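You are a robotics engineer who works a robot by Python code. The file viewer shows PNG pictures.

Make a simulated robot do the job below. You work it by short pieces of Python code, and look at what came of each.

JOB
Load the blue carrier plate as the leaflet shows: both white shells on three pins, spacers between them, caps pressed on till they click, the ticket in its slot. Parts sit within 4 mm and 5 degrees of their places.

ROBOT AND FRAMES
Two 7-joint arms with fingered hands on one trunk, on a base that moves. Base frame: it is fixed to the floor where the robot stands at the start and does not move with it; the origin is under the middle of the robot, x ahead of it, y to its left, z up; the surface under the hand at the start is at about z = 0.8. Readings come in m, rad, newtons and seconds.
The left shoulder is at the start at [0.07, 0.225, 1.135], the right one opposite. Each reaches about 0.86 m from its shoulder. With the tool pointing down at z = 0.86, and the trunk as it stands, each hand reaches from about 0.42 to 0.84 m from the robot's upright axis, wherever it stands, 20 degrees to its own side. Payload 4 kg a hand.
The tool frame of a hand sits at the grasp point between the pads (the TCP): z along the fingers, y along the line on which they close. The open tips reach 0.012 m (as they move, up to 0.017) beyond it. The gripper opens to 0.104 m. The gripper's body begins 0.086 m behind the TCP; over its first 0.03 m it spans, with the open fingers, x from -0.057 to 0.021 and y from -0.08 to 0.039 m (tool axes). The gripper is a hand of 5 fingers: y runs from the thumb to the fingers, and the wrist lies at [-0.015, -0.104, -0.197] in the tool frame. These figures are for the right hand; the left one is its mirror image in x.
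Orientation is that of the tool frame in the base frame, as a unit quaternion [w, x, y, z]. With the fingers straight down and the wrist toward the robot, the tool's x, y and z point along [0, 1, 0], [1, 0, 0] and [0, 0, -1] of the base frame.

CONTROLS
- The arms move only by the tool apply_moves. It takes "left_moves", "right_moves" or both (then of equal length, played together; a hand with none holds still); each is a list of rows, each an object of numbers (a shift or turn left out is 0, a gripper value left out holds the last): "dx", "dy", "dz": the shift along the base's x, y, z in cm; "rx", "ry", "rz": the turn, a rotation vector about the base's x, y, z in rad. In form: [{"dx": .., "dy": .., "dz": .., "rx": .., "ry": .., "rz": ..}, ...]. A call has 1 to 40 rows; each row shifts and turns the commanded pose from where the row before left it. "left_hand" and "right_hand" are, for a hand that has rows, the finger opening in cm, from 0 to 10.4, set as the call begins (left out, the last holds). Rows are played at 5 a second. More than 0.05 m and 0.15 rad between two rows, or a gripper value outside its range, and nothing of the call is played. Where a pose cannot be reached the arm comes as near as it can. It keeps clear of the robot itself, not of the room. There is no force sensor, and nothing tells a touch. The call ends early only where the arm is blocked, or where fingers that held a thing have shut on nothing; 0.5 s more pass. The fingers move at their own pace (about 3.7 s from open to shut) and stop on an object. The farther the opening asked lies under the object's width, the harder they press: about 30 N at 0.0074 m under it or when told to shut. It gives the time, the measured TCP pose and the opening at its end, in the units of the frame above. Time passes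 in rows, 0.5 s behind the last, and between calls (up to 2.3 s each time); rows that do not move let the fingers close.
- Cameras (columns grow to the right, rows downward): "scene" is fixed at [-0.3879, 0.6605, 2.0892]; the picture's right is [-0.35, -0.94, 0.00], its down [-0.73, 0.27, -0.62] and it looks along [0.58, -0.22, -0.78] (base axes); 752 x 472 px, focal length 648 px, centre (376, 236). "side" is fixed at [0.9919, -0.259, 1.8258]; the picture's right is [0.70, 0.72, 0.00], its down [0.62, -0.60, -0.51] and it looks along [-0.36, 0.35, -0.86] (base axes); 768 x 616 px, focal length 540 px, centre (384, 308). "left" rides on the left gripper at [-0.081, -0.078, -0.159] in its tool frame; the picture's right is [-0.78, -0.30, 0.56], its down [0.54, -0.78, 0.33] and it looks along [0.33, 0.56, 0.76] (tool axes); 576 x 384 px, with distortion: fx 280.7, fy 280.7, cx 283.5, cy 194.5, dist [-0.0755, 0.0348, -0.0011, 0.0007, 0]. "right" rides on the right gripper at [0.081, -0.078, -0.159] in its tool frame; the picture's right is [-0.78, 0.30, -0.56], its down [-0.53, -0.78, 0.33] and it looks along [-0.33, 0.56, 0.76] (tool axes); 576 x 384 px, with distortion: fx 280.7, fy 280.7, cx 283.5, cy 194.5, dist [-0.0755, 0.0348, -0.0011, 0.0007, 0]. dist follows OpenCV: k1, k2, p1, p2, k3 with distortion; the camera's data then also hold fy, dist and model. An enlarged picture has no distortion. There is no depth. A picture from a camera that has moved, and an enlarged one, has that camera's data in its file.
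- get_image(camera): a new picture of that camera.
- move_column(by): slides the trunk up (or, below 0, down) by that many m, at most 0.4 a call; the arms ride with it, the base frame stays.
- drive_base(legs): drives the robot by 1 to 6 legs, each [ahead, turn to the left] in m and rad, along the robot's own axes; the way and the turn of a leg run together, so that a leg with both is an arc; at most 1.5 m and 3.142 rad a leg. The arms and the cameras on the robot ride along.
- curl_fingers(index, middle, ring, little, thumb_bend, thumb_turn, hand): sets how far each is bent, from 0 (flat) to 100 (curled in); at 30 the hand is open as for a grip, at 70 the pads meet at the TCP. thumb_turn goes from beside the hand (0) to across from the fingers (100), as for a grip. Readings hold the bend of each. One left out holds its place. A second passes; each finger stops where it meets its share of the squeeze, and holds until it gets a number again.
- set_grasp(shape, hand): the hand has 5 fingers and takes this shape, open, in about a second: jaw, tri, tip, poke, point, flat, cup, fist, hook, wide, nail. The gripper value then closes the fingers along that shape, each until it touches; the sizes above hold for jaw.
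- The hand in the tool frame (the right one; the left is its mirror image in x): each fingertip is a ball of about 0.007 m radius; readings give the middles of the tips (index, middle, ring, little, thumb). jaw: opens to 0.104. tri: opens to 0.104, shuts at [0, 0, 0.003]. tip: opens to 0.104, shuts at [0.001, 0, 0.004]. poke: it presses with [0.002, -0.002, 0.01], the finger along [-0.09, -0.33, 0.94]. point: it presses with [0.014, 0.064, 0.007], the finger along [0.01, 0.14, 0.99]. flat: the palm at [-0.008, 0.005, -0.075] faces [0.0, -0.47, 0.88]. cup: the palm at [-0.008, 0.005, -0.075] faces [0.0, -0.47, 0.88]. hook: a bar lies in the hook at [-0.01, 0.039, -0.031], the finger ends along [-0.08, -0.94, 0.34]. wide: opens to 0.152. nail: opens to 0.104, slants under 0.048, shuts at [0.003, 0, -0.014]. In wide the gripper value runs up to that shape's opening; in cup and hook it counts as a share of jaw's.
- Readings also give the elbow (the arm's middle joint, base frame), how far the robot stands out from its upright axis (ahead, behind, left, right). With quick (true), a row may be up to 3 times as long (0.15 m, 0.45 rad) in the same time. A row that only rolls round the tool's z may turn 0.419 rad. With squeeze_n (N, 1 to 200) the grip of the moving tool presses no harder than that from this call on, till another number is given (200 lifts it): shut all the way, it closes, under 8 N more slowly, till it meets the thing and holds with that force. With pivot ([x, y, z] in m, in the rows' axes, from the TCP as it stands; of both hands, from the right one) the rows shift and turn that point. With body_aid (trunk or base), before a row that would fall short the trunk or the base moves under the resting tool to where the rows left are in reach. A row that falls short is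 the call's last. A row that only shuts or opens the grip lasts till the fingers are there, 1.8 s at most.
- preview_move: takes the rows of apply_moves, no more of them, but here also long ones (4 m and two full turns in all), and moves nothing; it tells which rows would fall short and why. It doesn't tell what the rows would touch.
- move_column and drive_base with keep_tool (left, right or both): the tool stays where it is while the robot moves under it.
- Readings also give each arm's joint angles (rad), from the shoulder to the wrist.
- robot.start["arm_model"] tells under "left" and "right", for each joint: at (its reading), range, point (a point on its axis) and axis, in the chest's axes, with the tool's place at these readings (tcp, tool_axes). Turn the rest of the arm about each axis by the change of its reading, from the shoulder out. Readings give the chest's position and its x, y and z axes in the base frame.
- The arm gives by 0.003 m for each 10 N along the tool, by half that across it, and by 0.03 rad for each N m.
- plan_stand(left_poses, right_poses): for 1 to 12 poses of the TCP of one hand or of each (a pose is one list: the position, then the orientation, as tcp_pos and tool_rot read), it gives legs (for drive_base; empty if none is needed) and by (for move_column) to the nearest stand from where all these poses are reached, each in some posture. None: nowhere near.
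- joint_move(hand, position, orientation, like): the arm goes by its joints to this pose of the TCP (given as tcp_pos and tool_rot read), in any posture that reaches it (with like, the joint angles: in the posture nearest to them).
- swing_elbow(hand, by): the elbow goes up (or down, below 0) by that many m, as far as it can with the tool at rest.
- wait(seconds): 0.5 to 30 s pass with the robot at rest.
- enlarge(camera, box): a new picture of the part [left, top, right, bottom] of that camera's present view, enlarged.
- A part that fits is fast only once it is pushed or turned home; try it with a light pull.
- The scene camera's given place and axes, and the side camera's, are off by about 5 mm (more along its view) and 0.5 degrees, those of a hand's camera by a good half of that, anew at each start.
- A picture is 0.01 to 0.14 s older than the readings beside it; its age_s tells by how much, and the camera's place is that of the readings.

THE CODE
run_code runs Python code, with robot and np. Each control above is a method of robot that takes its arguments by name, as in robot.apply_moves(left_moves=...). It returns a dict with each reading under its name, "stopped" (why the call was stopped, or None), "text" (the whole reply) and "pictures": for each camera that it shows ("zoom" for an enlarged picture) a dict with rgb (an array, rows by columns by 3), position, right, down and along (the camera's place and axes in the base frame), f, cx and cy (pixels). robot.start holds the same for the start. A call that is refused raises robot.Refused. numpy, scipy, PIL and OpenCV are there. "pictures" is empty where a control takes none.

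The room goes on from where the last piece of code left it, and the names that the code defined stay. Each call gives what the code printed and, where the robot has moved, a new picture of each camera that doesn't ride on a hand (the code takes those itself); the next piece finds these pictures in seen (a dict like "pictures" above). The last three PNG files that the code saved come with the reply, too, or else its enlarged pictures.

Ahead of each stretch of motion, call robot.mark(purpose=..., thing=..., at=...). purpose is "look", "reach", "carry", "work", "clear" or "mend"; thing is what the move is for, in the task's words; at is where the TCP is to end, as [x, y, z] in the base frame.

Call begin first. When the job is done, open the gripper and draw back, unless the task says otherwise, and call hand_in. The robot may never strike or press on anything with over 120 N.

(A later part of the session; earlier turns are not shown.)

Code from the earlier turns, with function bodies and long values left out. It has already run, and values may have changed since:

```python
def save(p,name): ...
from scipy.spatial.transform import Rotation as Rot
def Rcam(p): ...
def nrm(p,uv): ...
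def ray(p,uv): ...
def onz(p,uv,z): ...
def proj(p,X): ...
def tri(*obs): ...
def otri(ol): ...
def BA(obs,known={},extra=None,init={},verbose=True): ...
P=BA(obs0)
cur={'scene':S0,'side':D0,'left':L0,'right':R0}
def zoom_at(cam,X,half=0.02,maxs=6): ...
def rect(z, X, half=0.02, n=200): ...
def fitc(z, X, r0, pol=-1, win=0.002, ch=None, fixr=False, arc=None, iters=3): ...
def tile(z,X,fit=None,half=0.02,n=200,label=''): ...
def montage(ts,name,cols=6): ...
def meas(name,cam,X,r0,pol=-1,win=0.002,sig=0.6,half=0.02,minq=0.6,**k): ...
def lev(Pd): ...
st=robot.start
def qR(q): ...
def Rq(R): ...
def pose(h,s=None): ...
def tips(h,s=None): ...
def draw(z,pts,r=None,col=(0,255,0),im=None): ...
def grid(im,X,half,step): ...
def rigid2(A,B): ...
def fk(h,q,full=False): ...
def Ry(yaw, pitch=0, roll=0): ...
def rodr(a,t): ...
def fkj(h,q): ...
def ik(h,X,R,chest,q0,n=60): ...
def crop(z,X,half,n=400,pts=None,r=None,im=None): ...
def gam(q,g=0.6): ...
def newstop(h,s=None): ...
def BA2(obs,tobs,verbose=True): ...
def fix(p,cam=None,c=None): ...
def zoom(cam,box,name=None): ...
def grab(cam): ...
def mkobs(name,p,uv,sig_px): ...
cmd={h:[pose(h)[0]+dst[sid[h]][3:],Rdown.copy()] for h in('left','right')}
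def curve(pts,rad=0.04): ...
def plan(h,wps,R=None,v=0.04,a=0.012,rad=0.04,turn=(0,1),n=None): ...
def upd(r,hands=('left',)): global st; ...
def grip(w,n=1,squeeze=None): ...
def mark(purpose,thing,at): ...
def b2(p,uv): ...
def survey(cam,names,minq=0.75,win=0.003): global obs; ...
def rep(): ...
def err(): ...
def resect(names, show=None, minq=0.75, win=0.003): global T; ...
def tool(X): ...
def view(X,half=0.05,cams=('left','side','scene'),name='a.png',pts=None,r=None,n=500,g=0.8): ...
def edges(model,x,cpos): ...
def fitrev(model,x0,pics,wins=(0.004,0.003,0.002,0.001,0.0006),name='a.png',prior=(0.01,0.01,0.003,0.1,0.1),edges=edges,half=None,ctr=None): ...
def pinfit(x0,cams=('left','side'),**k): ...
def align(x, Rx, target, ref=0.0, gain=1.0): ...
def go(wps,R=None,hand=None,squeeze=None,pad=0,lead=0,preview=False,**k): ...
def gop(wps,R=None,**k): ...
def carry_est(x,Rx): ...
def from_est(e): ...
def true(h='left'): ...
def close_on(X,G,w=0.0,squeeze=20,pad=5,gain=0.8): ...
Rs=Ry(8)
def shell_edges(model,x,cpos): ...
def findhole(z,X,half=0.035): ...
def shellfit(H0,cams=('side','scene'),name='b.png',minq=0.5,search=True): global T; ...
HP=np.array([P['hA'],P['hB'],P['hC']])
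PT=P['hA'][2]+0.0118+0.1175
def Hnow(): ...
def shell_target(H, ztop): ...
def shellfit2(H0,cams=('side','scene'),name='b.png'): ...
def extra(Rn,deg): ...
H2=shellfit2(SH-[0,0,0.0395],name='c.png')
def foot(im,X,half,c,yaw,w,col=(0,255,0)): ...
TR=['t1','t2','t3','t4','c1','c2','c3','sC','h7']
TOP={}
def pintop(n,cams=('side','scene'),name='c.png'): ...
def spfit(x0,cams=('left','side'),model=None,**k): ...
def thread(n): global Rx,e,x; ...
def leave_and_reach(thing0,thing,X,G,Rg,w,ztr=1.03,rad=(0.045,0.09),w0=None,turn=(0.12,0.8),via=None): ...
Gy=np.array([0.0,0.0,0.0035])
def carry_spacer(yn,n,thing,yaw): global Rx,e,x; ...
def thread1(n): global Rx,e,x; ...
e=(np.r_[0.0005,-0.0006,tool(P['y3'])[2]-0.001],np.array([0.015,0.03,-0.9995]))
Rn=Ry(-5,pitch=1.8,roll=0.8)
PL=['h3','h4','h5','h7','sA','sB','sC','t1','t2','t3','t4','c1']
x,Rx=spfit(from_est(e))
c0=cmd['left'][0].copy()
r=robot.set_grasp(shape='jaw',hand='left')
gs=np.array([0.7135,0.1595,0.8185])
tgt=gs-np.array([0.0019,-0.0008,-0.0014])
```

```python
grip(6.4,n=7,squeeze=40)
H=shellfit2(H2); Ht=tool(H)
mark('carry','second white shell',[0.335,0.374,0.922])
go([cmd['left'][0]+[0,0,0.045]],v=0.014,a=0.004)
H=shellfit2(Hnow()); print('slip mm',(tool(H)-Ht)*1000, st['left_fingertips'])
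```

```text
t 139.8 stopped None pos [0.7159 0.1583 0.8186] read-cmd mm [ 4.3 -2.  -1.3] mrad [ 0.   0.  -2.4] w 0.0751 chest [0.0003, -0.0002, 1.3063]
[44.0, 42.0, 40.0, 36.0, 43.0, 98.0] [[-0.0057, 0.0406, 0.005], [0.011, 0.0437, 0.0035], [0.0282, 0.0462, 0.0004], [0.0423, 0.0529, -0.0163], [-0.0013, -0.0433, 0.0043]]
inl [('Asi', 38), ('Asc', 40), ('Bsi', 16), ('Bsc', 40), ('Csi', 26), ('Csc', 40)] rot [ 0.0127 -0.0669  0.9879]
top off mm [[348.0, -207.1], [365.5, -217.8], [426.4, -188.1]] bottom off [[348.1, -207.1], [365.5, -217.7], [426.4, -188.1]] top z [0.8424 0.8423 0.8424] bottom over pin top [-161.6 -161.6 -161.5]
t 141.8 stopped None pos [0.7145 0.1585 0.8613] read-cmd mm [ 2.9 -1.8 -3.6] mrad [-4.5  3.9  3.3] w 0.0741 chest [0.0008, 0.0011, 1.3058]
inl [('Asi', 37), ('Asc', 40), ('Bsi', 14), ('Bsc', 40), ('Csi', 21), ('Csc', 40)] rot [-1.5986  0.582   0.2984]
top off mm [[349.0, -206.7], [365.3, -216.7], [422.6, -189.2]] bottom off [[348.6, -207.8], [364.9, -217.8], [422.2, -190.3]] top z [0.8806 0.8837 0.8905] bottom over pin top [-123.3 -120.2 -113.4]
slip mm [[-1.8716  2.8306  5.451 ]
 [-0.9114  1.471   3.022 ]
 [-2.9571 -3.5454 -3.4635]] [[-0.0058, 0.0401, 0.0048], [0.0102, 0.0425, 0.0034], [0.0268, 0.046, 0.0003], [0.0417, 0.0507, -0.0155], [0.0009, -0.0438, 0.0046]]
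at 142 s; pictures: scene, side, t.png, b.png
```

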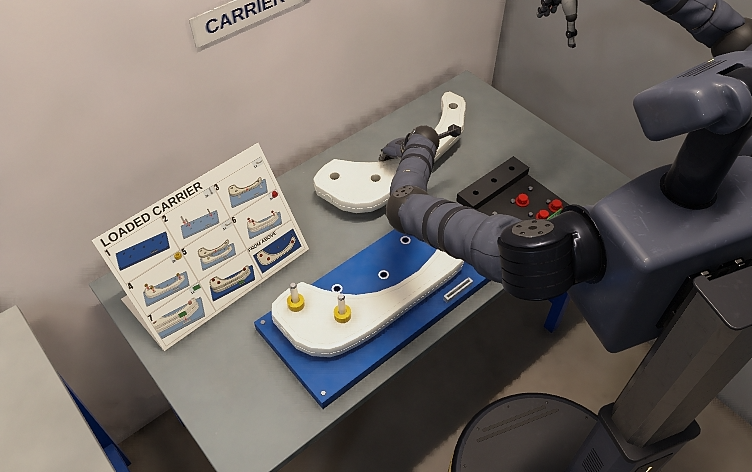

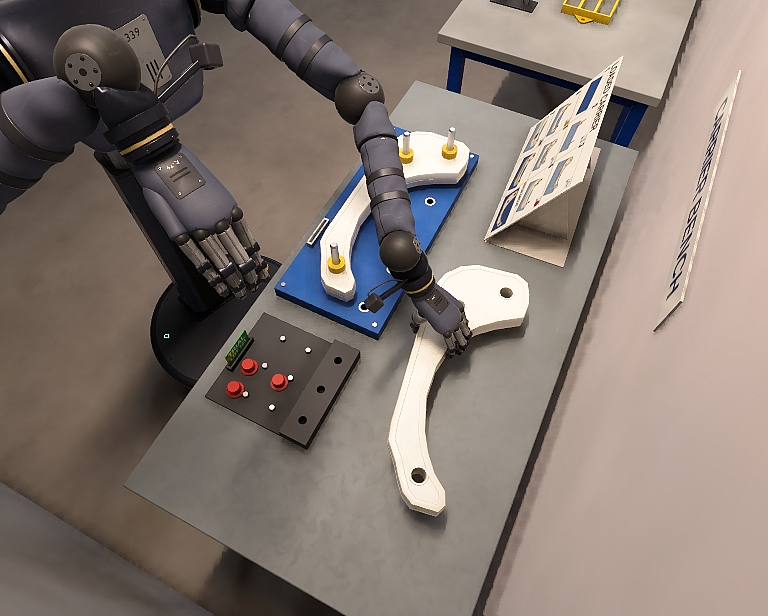

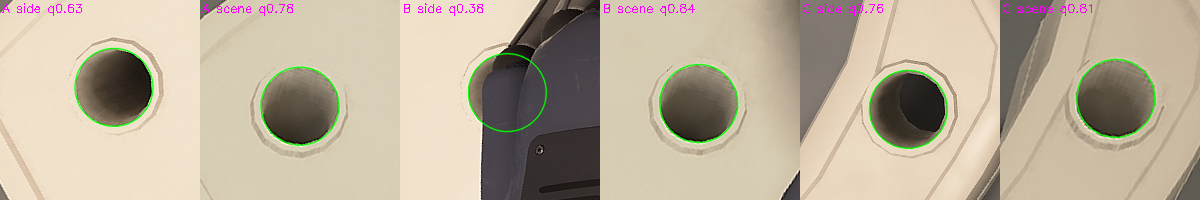

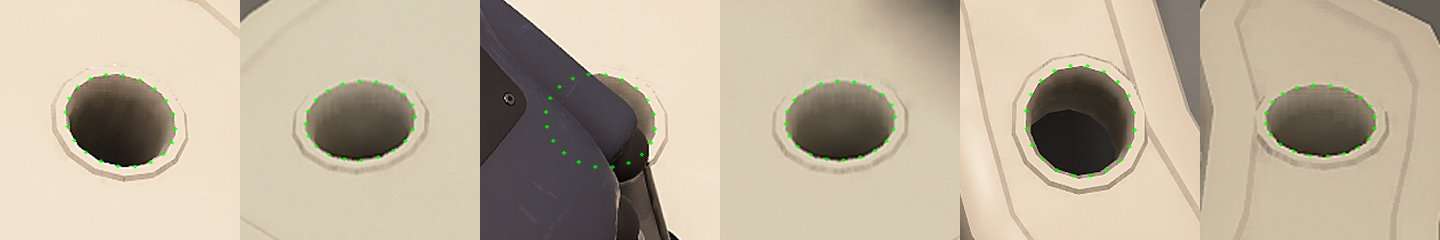

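```python
Ht=tool(H)
pn,Rn=shell_target(H,PT+0.040+0.018); Rn=extra(Rn,3.0); print(pn)
c0=cmd['left'][0].copy()
gop([np.r_[c0[:2],1.01],np.r_[pn[:2],1.02],pn],Rn,v=0.03,a=0.004,rad=[0.07,0.02],turn=(0.2,0.85))
p,R=true(); H0=p+(Hnow()-p)@Rot.from_rotvec([-np.radians(3),0,0]).as_matrix().T
H=shellfit2(H0); print('slip mm',(tool(H)-Ht)*1000)
```

```text
[0.3311 0.3763 1.0008]
27 in reach
t 147.7 stopped None pos [0.3322 0.3737 0.9994] read-cmd mm [ 1.1 -2.6 -1.4] mrad [-4.8  2.   1.9] w 0.0726 chest [0.0001, -0.0004, 1.3057]
inl [('Asi', 40), ('Asc', 40), ('Bsi', 27), ('Bsc', 40), ('Csi', 36), ('Csc', 39)] rot [  2.0685   0.4689 -11.0538]
top off mm [[3.7, -2.5], [2.0, -1.2], [-4.3, -3.0]] bottom off [[3.5, -1.0], [1.8, 0.2], [-4.5, -1.5]] top z [1.0286 1.0258 1.013 ] bottom over pin top [24.7 21.9  9.1]
slip mm [[ 1.0236  3.5061  4.113 ]
 [ 2.2735  1.831   2.3546]
 [-0.1326 -4.4782 -2.2184]]
at 148 s; pictures: scene, side, t.png, b.png
```

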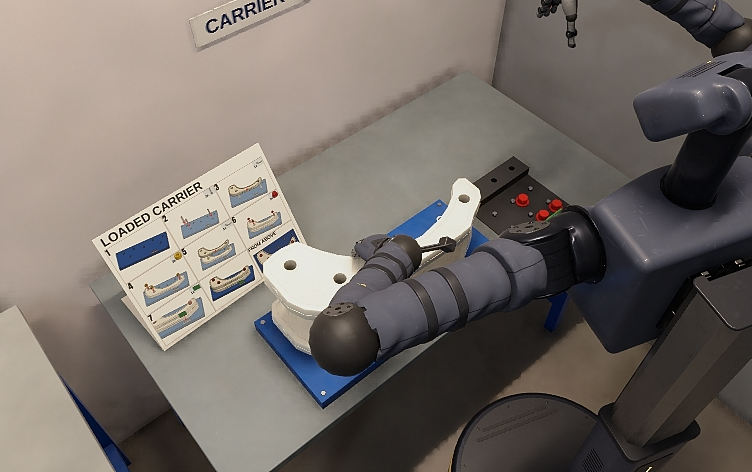

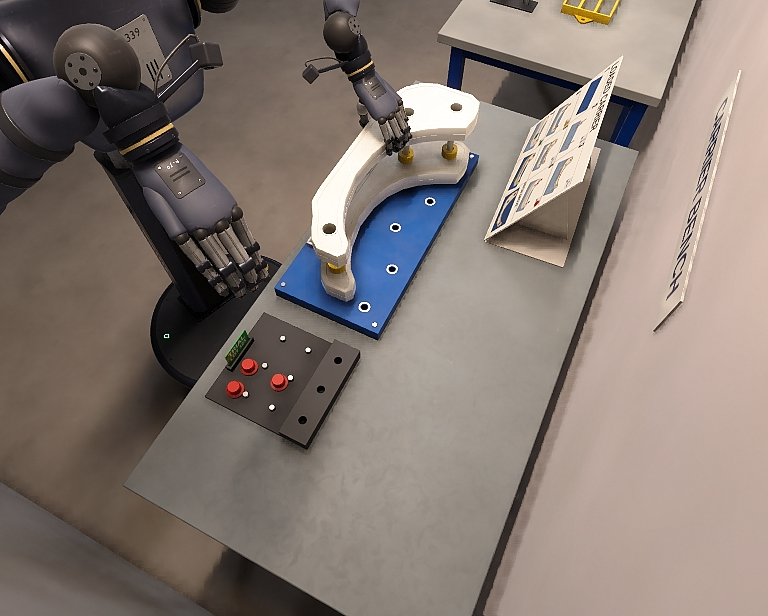

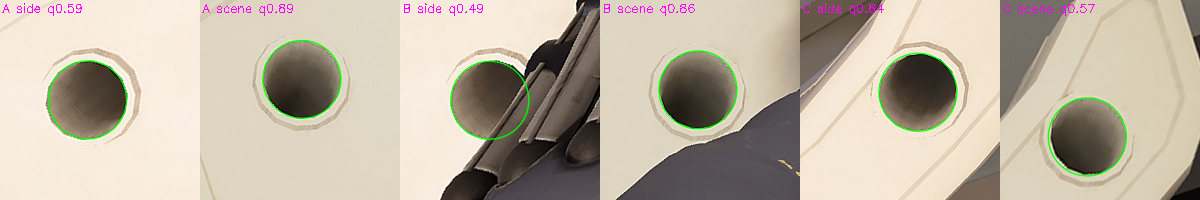

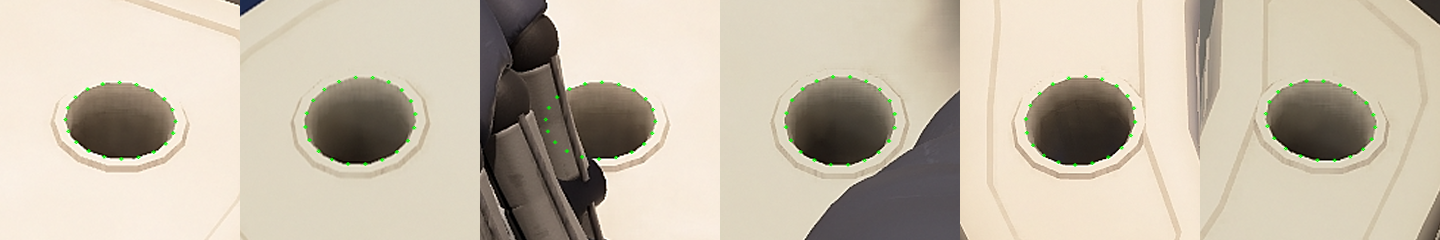

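```python
Ht=tool(H)
pn,Rn=shell_target(H,PT+0.040+0.004)
gop([pn,pn-[0,0,0.052]],Rn,v=0.014,a=0.004,rad=0.004,turn=(0,0.2))
H=shellfit2(Hnow()); Ht=tool(H)
ok=np.linalg.norm((H-HP)[:,:2],axis=1).max()<0.006 and H[:,2].max()<0.965
print(ok)
if ok:
    pn,Rn=shell_target(H,0.9455)
    gop([pn],Rn,n=3,turn=(0,0.6))
    H=shellfit2(Hnow()); Ht=tool(H)
view([0.39,0.35,0.92],0.2,cams=('side','scene'),n=600);
```

```text
8 in reach
t 149.7 stopped None pos [0.333  0.3751 0.9323] read-cmd mm [ 2.2 -1.4 -1.9] mrad [-2.4  4.   2.5] w 0.073 chest [0.0002, -0.0003, 1.3057]
inl [('Asi', 36), ('Asc', 30), ('Bsi', 21), ('Bsc', 2), ('Csi', 38), ('Csc', 40)] rot [-0.6176 -0.0606 -9.2582]
top off mm [[-2.0, 1.0], [-0.9, 0.2], [3.2, 2.1]] bottom off [[-2.0, 0.6], [-0.9, -0.2], [3.2, 1.7]] top z [0.9542 0.9552 0.9588] bottom over pin top [-49.7 -48.8 -45.1]
True
3 in reach
t 150.6 stopped None pos [0.3339 0.3736 0.9224] read-cmd mm [ 3.2 -2.9 -1.2] mrad [-3.3  2.5  5.2] w 0.0732 chest [0.0003, -0.0003, 1.3057]
inl [('Asi', 33), ('Asc', 29), ('Bsi', 19), ('Bsc', 5), ('Csi', 26), ('Csc', 33)] rot [ 0.0591 -0.1165 -9.6784]
top off mm [[0.1, 0.6], [0.5, 0.3], [2.2, 1.2]] bottom off [[0.2, 0.6], [0.6, 0.3], [2.3, 1.2]] top z [0.9463 0.9461 0.9461] bottom over pin top [-57.6 -57.8 -57.8]
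at 151 s; pictures: scene, side, t.png, b.png, a.png
```

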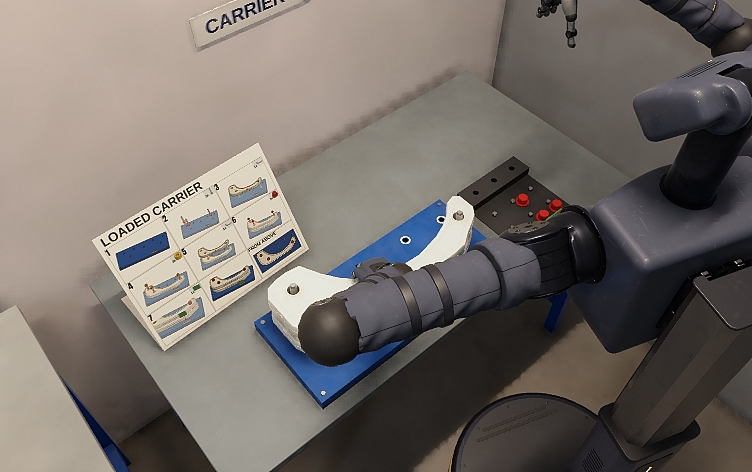

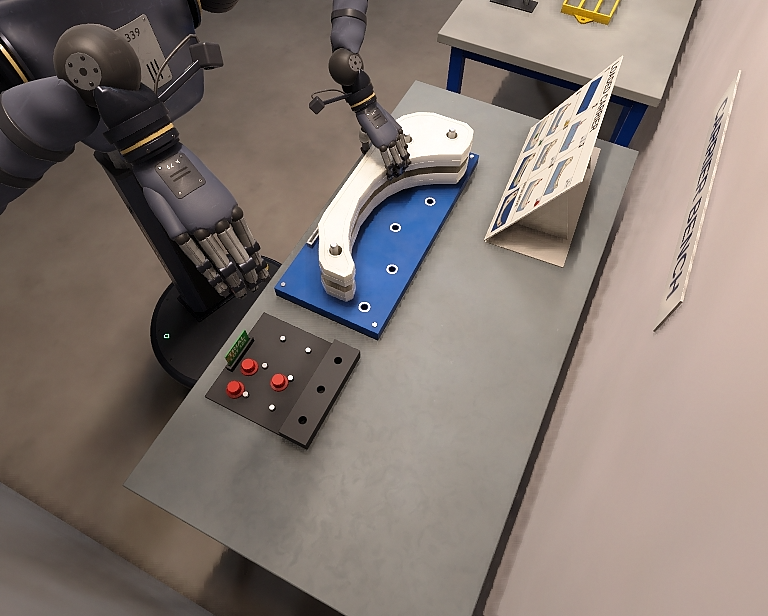

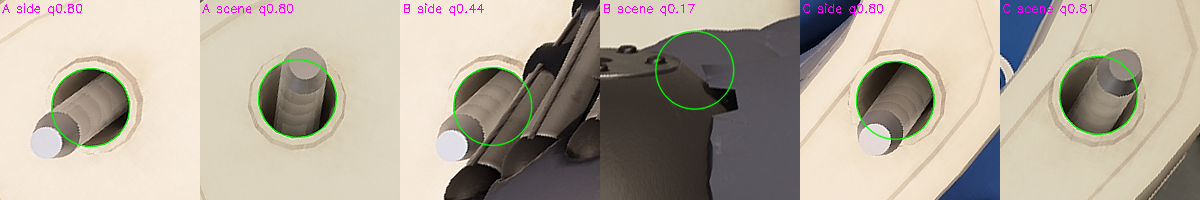

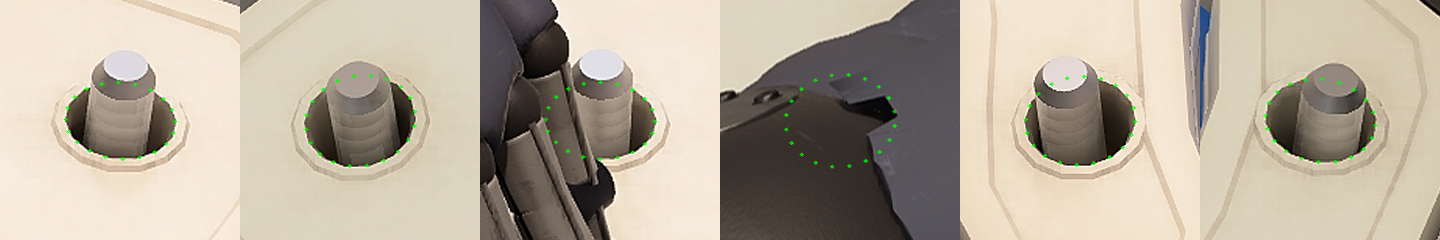

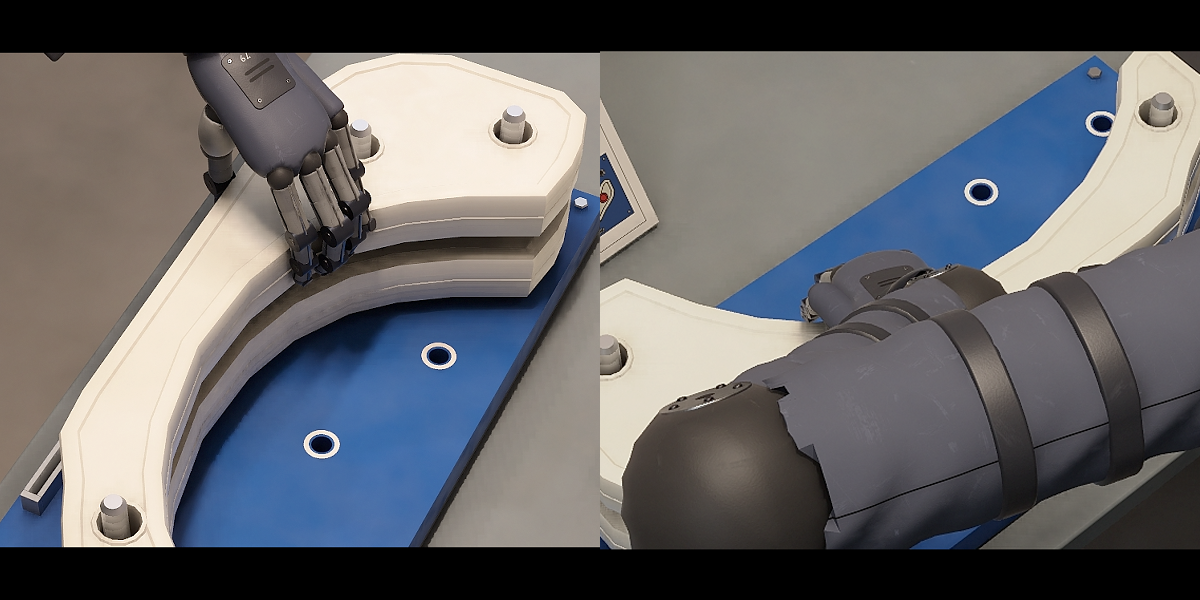

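```python
pn,Rn=shell_target(H,0.9461)
go([pn+[-0.0005,0,0]],Rn,n=2)
H=shellfit2(H)
assert np.linalg.norm((H-HP)[:,:2],axis=1).max()<0.0026
mark('clear','second white shell',cmd['left'][0]+[0,0,0.06])
grip(10.0)
H=shellfit2(H); H2f=H.copy()
```

```text
t 151.4 stopped None pos [0.3307 0.3753 0.9226] read-cmd mm [ 1.5 -0.8 -1. ] mrad [1.9 1.9 0.6] w 0.0732 chest [0.0001, -0.0006, 1.3057]
inl [('Asi', 33), ('Asc', 31), ('Bsi', 21), ('Bsc', 3), ('Csi', 31), ('Csc', 33)] rot [  0.0371  -0.0513 -10.1409]
top off mm [[-0.8, -0.2], [-1.1, 0.0], [-2.1, -0.0]] bottom off [[-0.7, -0.1], [-1.0, 0.1], [-2.0, -0.0]] top z [0.9463 0.9462 0.9461] bottom over pin top [-57.6 -57.7 -57.8]
t 153.0 stopped None pos [0.3309 0.3755 0.9224] read-cmd mm [ 1.7 -0.6 -1.2] mrad [ 0.4 -2.3  0.4] w 0.0942 chest [-0.0, -0.0006, 1.3057]
[32.0, 32.0, 32.0, 32.0, 35.0, 98.0] [[-0.0059, 0.0578, 0.0036], [0.0111, 0.0571, 0.0034], [0.0271, 0.0573, 0.001], [0.0422, 0.0556, -0.0191], [-0.0003, -0.0573, 0.002]]
inl [('Asi', 33), ('Asc', 30), ('Bsi', 17), ('Bsc', 2), ('Csi', 32), ('Csc', 34)] rot [  0.0374  -0.051  -10.1081]
top off mm [[-0.9, 0.0], [-1.2, 0.2], [-2.0, 0.2]] bottom off [[-0.9, 0.1], [-1.1, 0.2], [-1.9, 0.2]] top z [0.9462 0.9461 0.946 ] bottom over pin top [-57.7 -57.8 -57.9]
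at 153 s; pictures: scene, side, t.png, b.png
```

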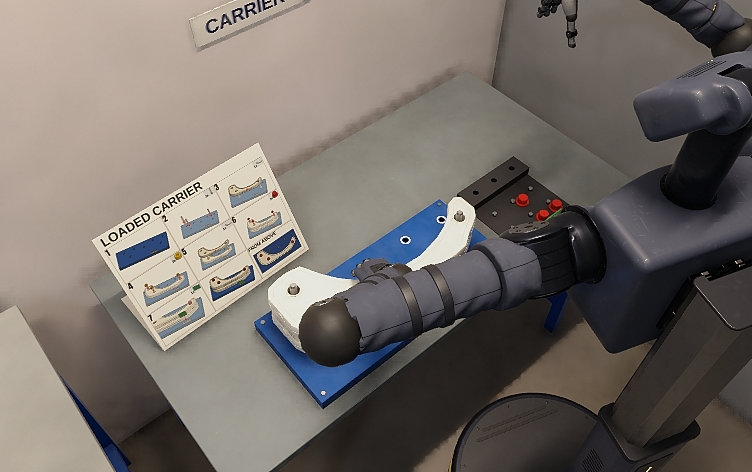

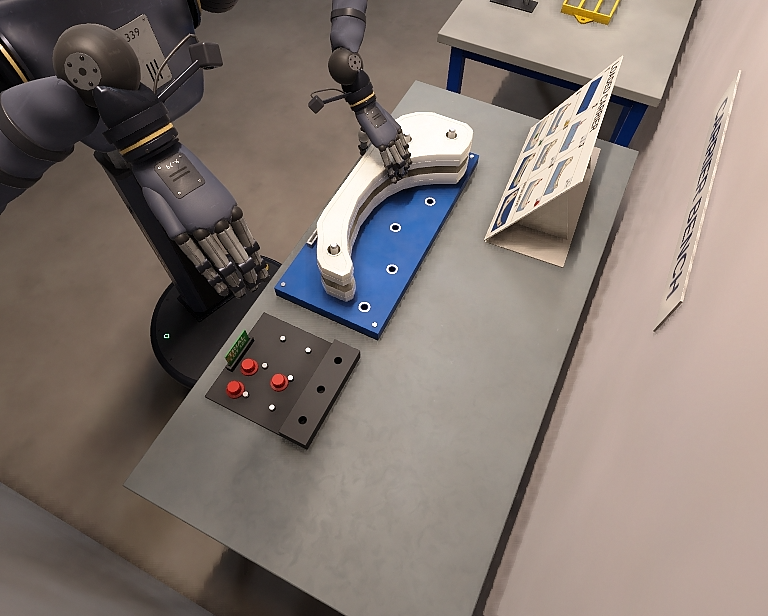

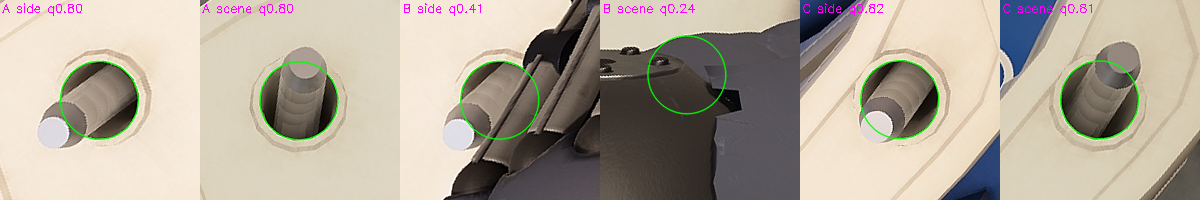

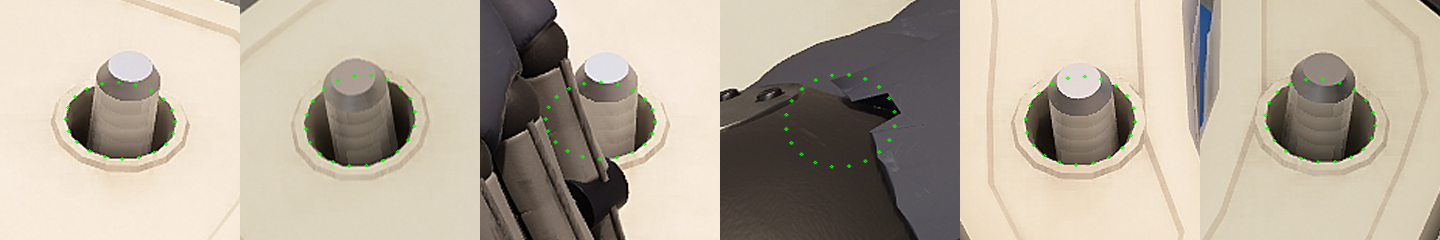

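```python
CAP=[('circ',0,0.0114),('cyl',-0.015,-0.002,0.0122,8),('circ',-0.0195,0.0168,'near'),('circ',-0.0218,0.0172,'near')]
x=fitrev(CAP,np.r_[P['c1'],0,0],[zoom_at(c,P['c1'],0.03) for c in('side','scene')],wins=(0.001,0.001),prior=(1e-5,1e-5,1e-5,1e-4,1e-4),half=0.025)
PTOP=[('circ',0,0.0055),('cyl',-0.015,-0.006,0.0079,6)]
pintop('A');pintop('C')
```

```text
side [(0, '1.00', 0.05), (1, '0.06', 0.64), (2, '0.83', -0.04), (3, '0.67', 0.07)]
  scene [(0, '1.00', 0.07), (1, '0.19', 0.66), (2, '0.29', -0.69), (3, '0.79', -0.29)]
  side [(0, '0.98', -0.0), (1, '1.00', 0.06)]
  scene [(0, '0.92', -0.0), (1, '1.00', 0.08)]
pin A top-hole mm [-0.0471 -0.2244  0.1335]
  side [(0, '1.00', -0.02), (1, '1.00', 0.09)]
  scene [(0, '0.92', -0.01), (1, '0.92', 0.1)]
pin C top-hole mm [-0.4181  0.1181  0.0325]
at 153 s; pictures: a.png, c.png
```

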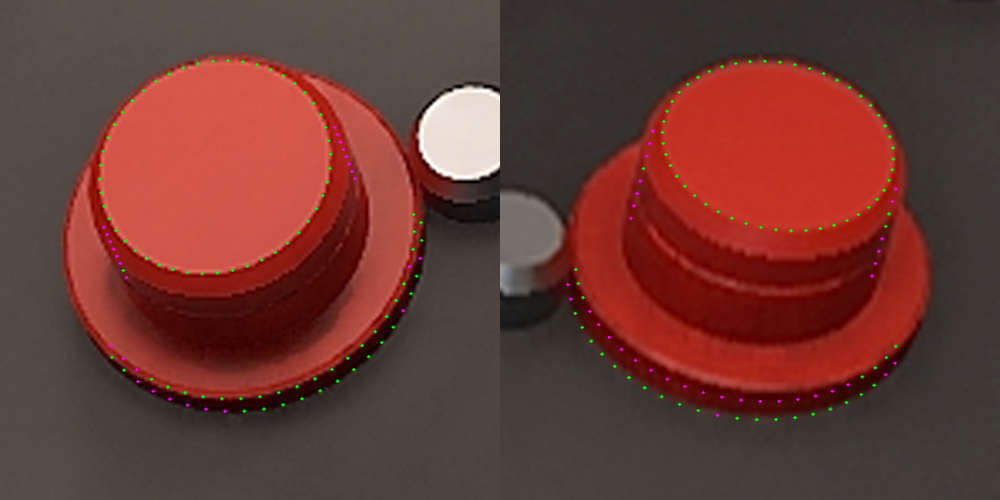

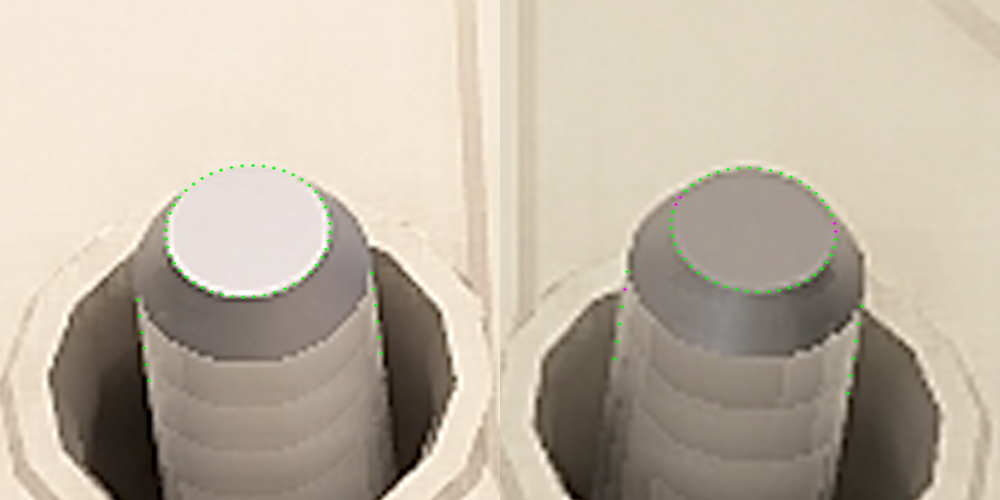

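```python
Gc=np.array([0.0,0.0003,0.0035]); bias=np.array([0.0027,-0.0009,-0.0013])
c0=cmd['left'][0].copy()
gop([np.r_[c0[:2],0.98]],a=0.008,hand=10.4)
Rg=Ry(-25,pitch=2.3); tgt=np.r_[P['c1'][:2],0.8198]-Rg@Gc-bias
mark('reach','first cap',tgt)
r=robot.set_grasp(shape='tri',hand='left'); upd(r)
gop([[0.39,0.24,1.01],np.r_[tgt[:2],0.99],tgt],Rg,a=0.007,rad=[0.06,0.1],turn=(0.05,0.8),hand=3.6,squeeze=20)
TR=['t1','t2','t3','t4','c2','c3']
resect(TR+['c1'],minq=0.6)
print('cap in tool',tool(np.r_[P['c1'][:2],0.8198]),st['left_fingertips'])
CAP=[('circ',0,0.0114),('cyl',-0.015,-0.003,0.013,8),('circ',-0.0182,0.0167,'near'),('circ',-0.0212,0.0173,'near')]
x,Rx=spfit(np.r_[P['c1'],0,0],cams=('left',),model=CAP,wins=(0.001,0.001),prior=(1e-5,1e-5,1e-5,1e-4,1e-4))
view(true()[0],0.06,cams=('left','side'),pts=tips('left'),r=0.007,name='b.png');
pintop('B')
```

```text
5 in reach
t 154.3 stopped None pos [0.3324 0.3737 0.9772] read-cmd mm [ 3.2 -2.4 -2.8] mrad [ 0.5 -2.3 -2.4] w 0.1001 chest [-0.0, -0.0006, 1.3061]
t 155.2 stopped None pos [0.3323 0.374  0.977 ] read-cmd mm [ 3.1 -2.1 -3. ] mrad [ 0.4 -2.3  0.4] w 0.1025 chest [-0.0001, -0.0006, 1.3061]
22 in reach
t 160.1 stopped None pos [ 0.5434 -0.1132  0.8225] read-cmd mm [ 1.9 -1.7 -2.1] mrad [ 3.9 -2.7  4.5] w 0.0361 chest [0.0003, -0.0002, 1.3054]
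resect ['t2', 't3', 't4', 'c2', 'c3'] [ 0.4 -1.  -1.5  1.   1.3  0.7] maxres 0.6850638833795497
true [ 0.5449 -0.1131  0.8243] true-cmd mm [ 3.4 -1.6 -0.2] mrad [ 4.9 -4.9  3.6]
cap in tool [ 0.0003 -0.0007  0.0045] [[-0.008, 0.0252, 0.0036], [0.0094, 0.0248, 0.0038], [0.0249, -0.0069, -0.0557], [0.0365, -0.0081, -0.0622], [0.0, -0.0254, 0.0034]]
  left [(0, '0.02', -0.2), (1, '0.00', None), (2, '0.04', 0.2), (3, '0.04', -0.22)]
top [ 0.5446 -0.1126  0.8283] tilt deg [0. 0.] tool [ 0.0004 -0.0003 -0.0039] axis in tool [ 0.0065  0.0425 -0.9991]
  side [(0, '1.00', -0.03), (1, '0.92', 0.07)]
  scene [(0, '0.88', -0.0), (1, '1.00', 0.07)]
pin B top-hole mm [ 0.2735 -0.1165  0.0866]
at 160 s; pictures: scene, side, a.png, b.png, c.png
```

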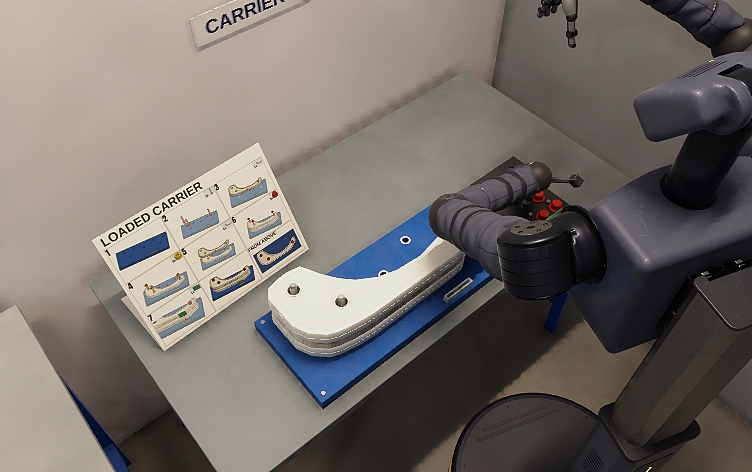

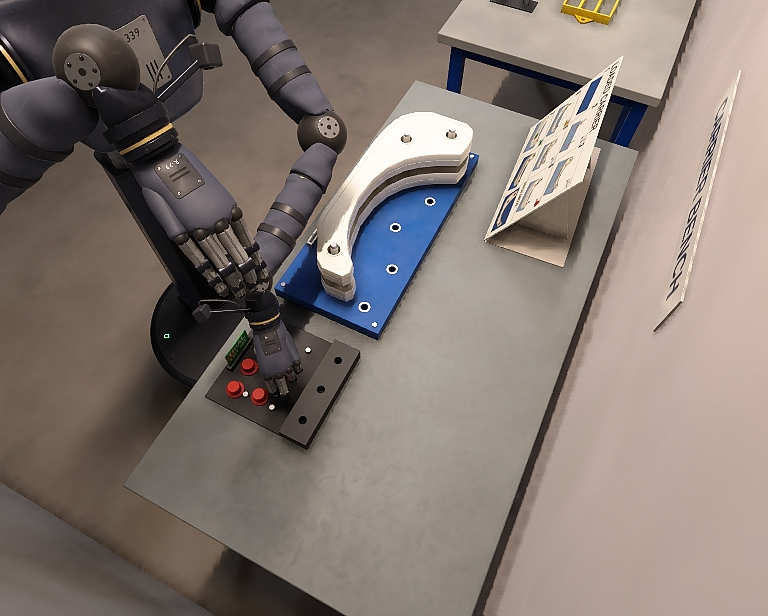

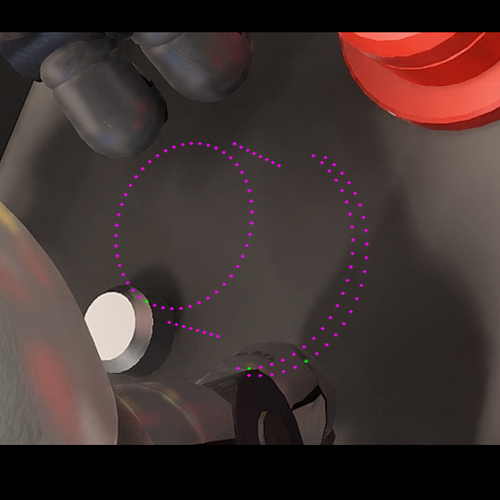

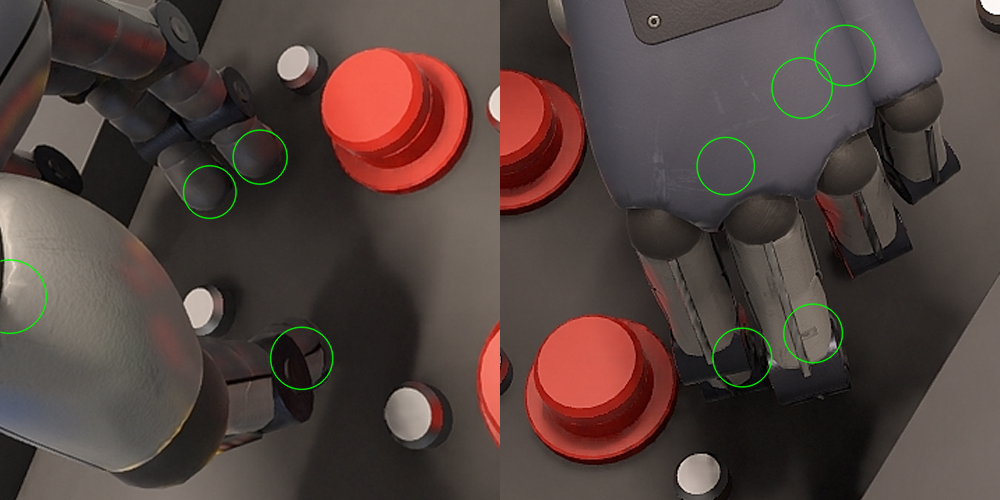

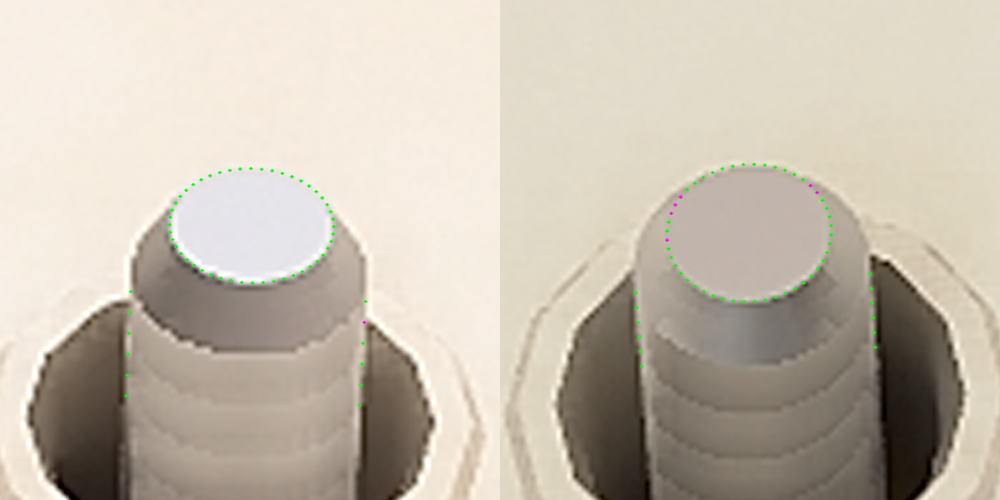

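```python
X=onz(fix(cur['side']),(259.5,395),P['c1'][2]); print(X)
T=[]
o=meas('c1','side',X,0.0114,win=0.003,half=0.03,ch=[1,0,0],minq=0.2); print(o and o['c'])
x,Rx=spfit(np.r_[o['c'],0,0],cams=('left','side','scene'),model=CAP)
print('moved',x[:3]-P['c1']); c1old=P['c1'].copy(); P['c1']=np.r_[x[:2],c1old[2]]
for n in('t3','y3','c3','c2','t2'):
    d=(P[n]-P['c1'])[:2]; print(n,np.linalg.norm(d),np.degrees(np.arctan2(d[1],d[0])))
```

```text
[ 0.5458 -0.1592  0.8283]
[ 0.5419 -0.1591  0.8283]
  left [(0, '0.96', 0.08), (1, '0.94', -0.11), (2, '0.58', 0.3), (3, '0.88', 0.08)]
  side [(0, '1.00', 0.03), (1, '0.88', -0.13), (2, '0.75', 0.11), (3, '0.25', -0.17)]
  scene [(0, '0.62', 0.03), (1, '0.50', -0.16), (2, '0.79', -0.1), (3, '0.83', -0.04)]
top [ 0.5419 -0.1591  0.8283] tilt deg [-0.0936  0.6842] tool [-0.043   0.0167 -0.0035] axis in tool [ 0.013   0.0527 -0.9985]
moved [-0.0027 -0.0465  0.    ]
t3 0.02915069830375755 -143.53826484940308
y3 0.03508168231111744 5.042521016814406
c3 0.05359394470096008 -150.93796222734326
c2 0.07045423311878045 160.40349735585283
t2 0.06726657871432075 133.74483336204423
at 160 s; pictures: a.png
```

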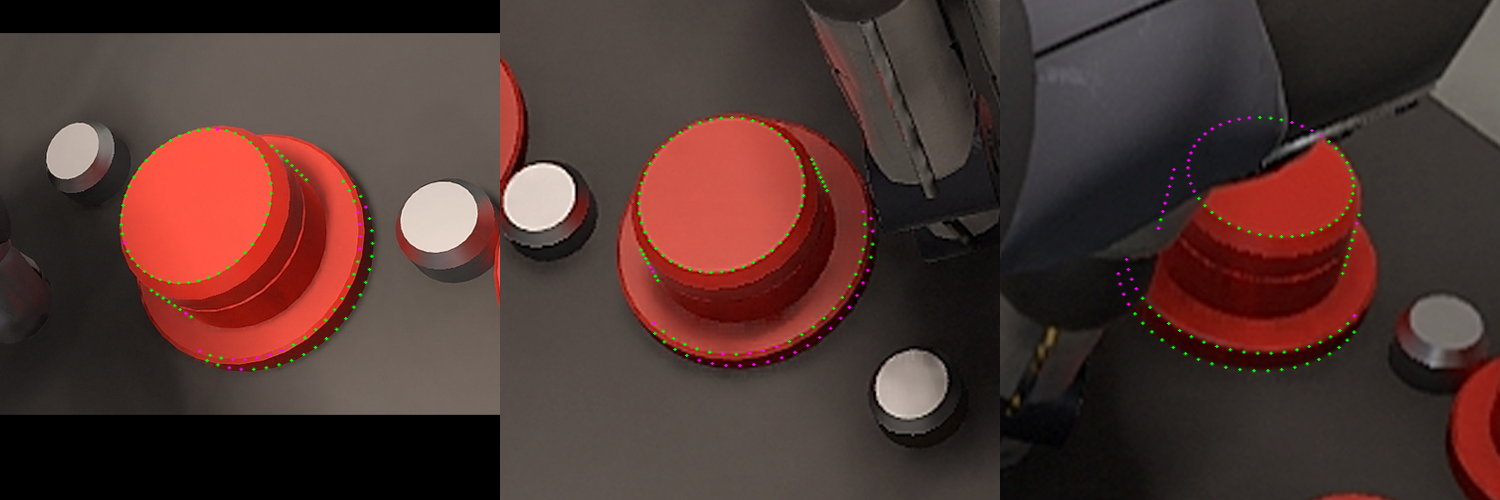

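```python
CAP=[('circ',0,0.0114),('cyl',-0.015,-0.003,0.0129,8),('circ',-0.0180,0.0165,'near'),('circ',-0.0216,0.0170,'near')]
x,Rx=spfit(np.r_[P['c1'],0,0],cams=('left','side','scene'),model=CAP,name='c.png')
def plan(h,wps,R=None,v=0.04,a=0.012,rad=0.04,turn=(0,1),n=None,soft=False):
    p0,R0_=cmd[h]; R=R0_ if R is None else R; C,s=curve([p0]+list(wps),rad); L=s[-1]
    rv=Rot.from_matrix(R@R0_.T).as_rotvec(); N=n or 1
    while True:
        i=np.arange(N); w=np.minimum(np.minimum((i+0.7)*a,(N-i-0.3)*a),v)
        if soft: w=np.minimum(w,0.0025*1.38**(N-1-i))
        u=np.r_[0,np.cumsum(w)/w.sum()]
        g=np.clip((u-turn[0])/(turn[1]-turn[0]),0,1); g=0.5*g+0.5*(3*g*g-2*g**3)
        if n or (w.sum()>=L and np.diff(g).max()*np.linalg.norm(rv)<0.14): break
        N+=1
    X=np.array([np.interp(u*L,s,C[:,k]) for k in range(3)]).T
    rows=[dict(zip(('dx','dy','dz','rx','ry','rz'),map(float,np.r_[d*100,rv*dg]))) for d,dg in zip(np.diff(X,axis=0),np.diff(g))]
    return rows,(X[-1],R)
bias=np.array([0.003,-0.0013,-0.0008])
Rg=Ry(-50,pitch=2.3); tgt=np.r_[P['c1'][:2],0.8198]-Rg@Gc-bias; c0=cmd['left'][0].copy()
mark('mend','first cap',tgt)
gop([np.r_[c0[:2],0.862],np.r_[tgt[:2],0.862],tgt],Rg,a=0.006,v=0.02,rad=0.018,turn=(0.15,0.75),hand=4.3,soft=True)
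resect(TR+['c1'],minq=0.6)
x,Rx=spfit(np.r_[P['c1'],0,0],cams=('left',),model=CAP); print(x[:3]-P['c1'])
view(true()[0],0.06,cams=('left','side'),pts=tips('left'),r=0.007,name='b.png');
```

```text
left [(0, '1.00', 0.06), (1, '0.81', -0.03), (2, '0.29', 0.49), (3, '0.79', 0.19)]
  side [(0, '1.00', 0.02), (1, '0.88', -0.02), (2, '0.75', 0.18), (3, '0.29', -0.48)]
  scene [(0, '0.65', -0.0), (1, '0.50', -0.07), (2, '0.75', 0.06), (3, '0.79', -0.15)]
top [ 0.5419 -0.1591  0.8282] tilt deg [0.0461 0.6156] tool [-0.043   0.0167 -0.0034] axis in tool [ 0.0103  0.0526 -0.9986]
13 in reach
t 163.0 stopped None pos [ 0.5403 -0.1584  0.8227] read-cmd mm [ 1.7 -0.9 -1.4] mrad [-0.9  1.6  4.2] w 0.0425 chest [0.0002, 0.0, 1.3055]
resect ['t2', 't3', 't4', 'c2', 'c3'] [ 0.9 -0.8 -0.3  2.1  0.8  0.7] maxres 0.3438238089493312
true [ 0.5411 -0.1588  0.8231] true-cmd mm [ 2.5 -1.3 -1. ] mrad [0.2 1.8 2.2]
  left [(0, '0.92', 0.0), (1, '1.00', -0.11), (2, '0.54', 0.33), (3, '0.83', -0.02)]
top [ 0.5409 -0.159   0.8295] tilt deg [0.0688 0.625 ] tool [-0.0003  0.0003 -0.0065] axis in tool [ 0.0063  0.0468 -0.9989]
[-0.001   0.0001  0.0013]
at 163 s; pictures: scene, side, c.png, a.png, b.png
```

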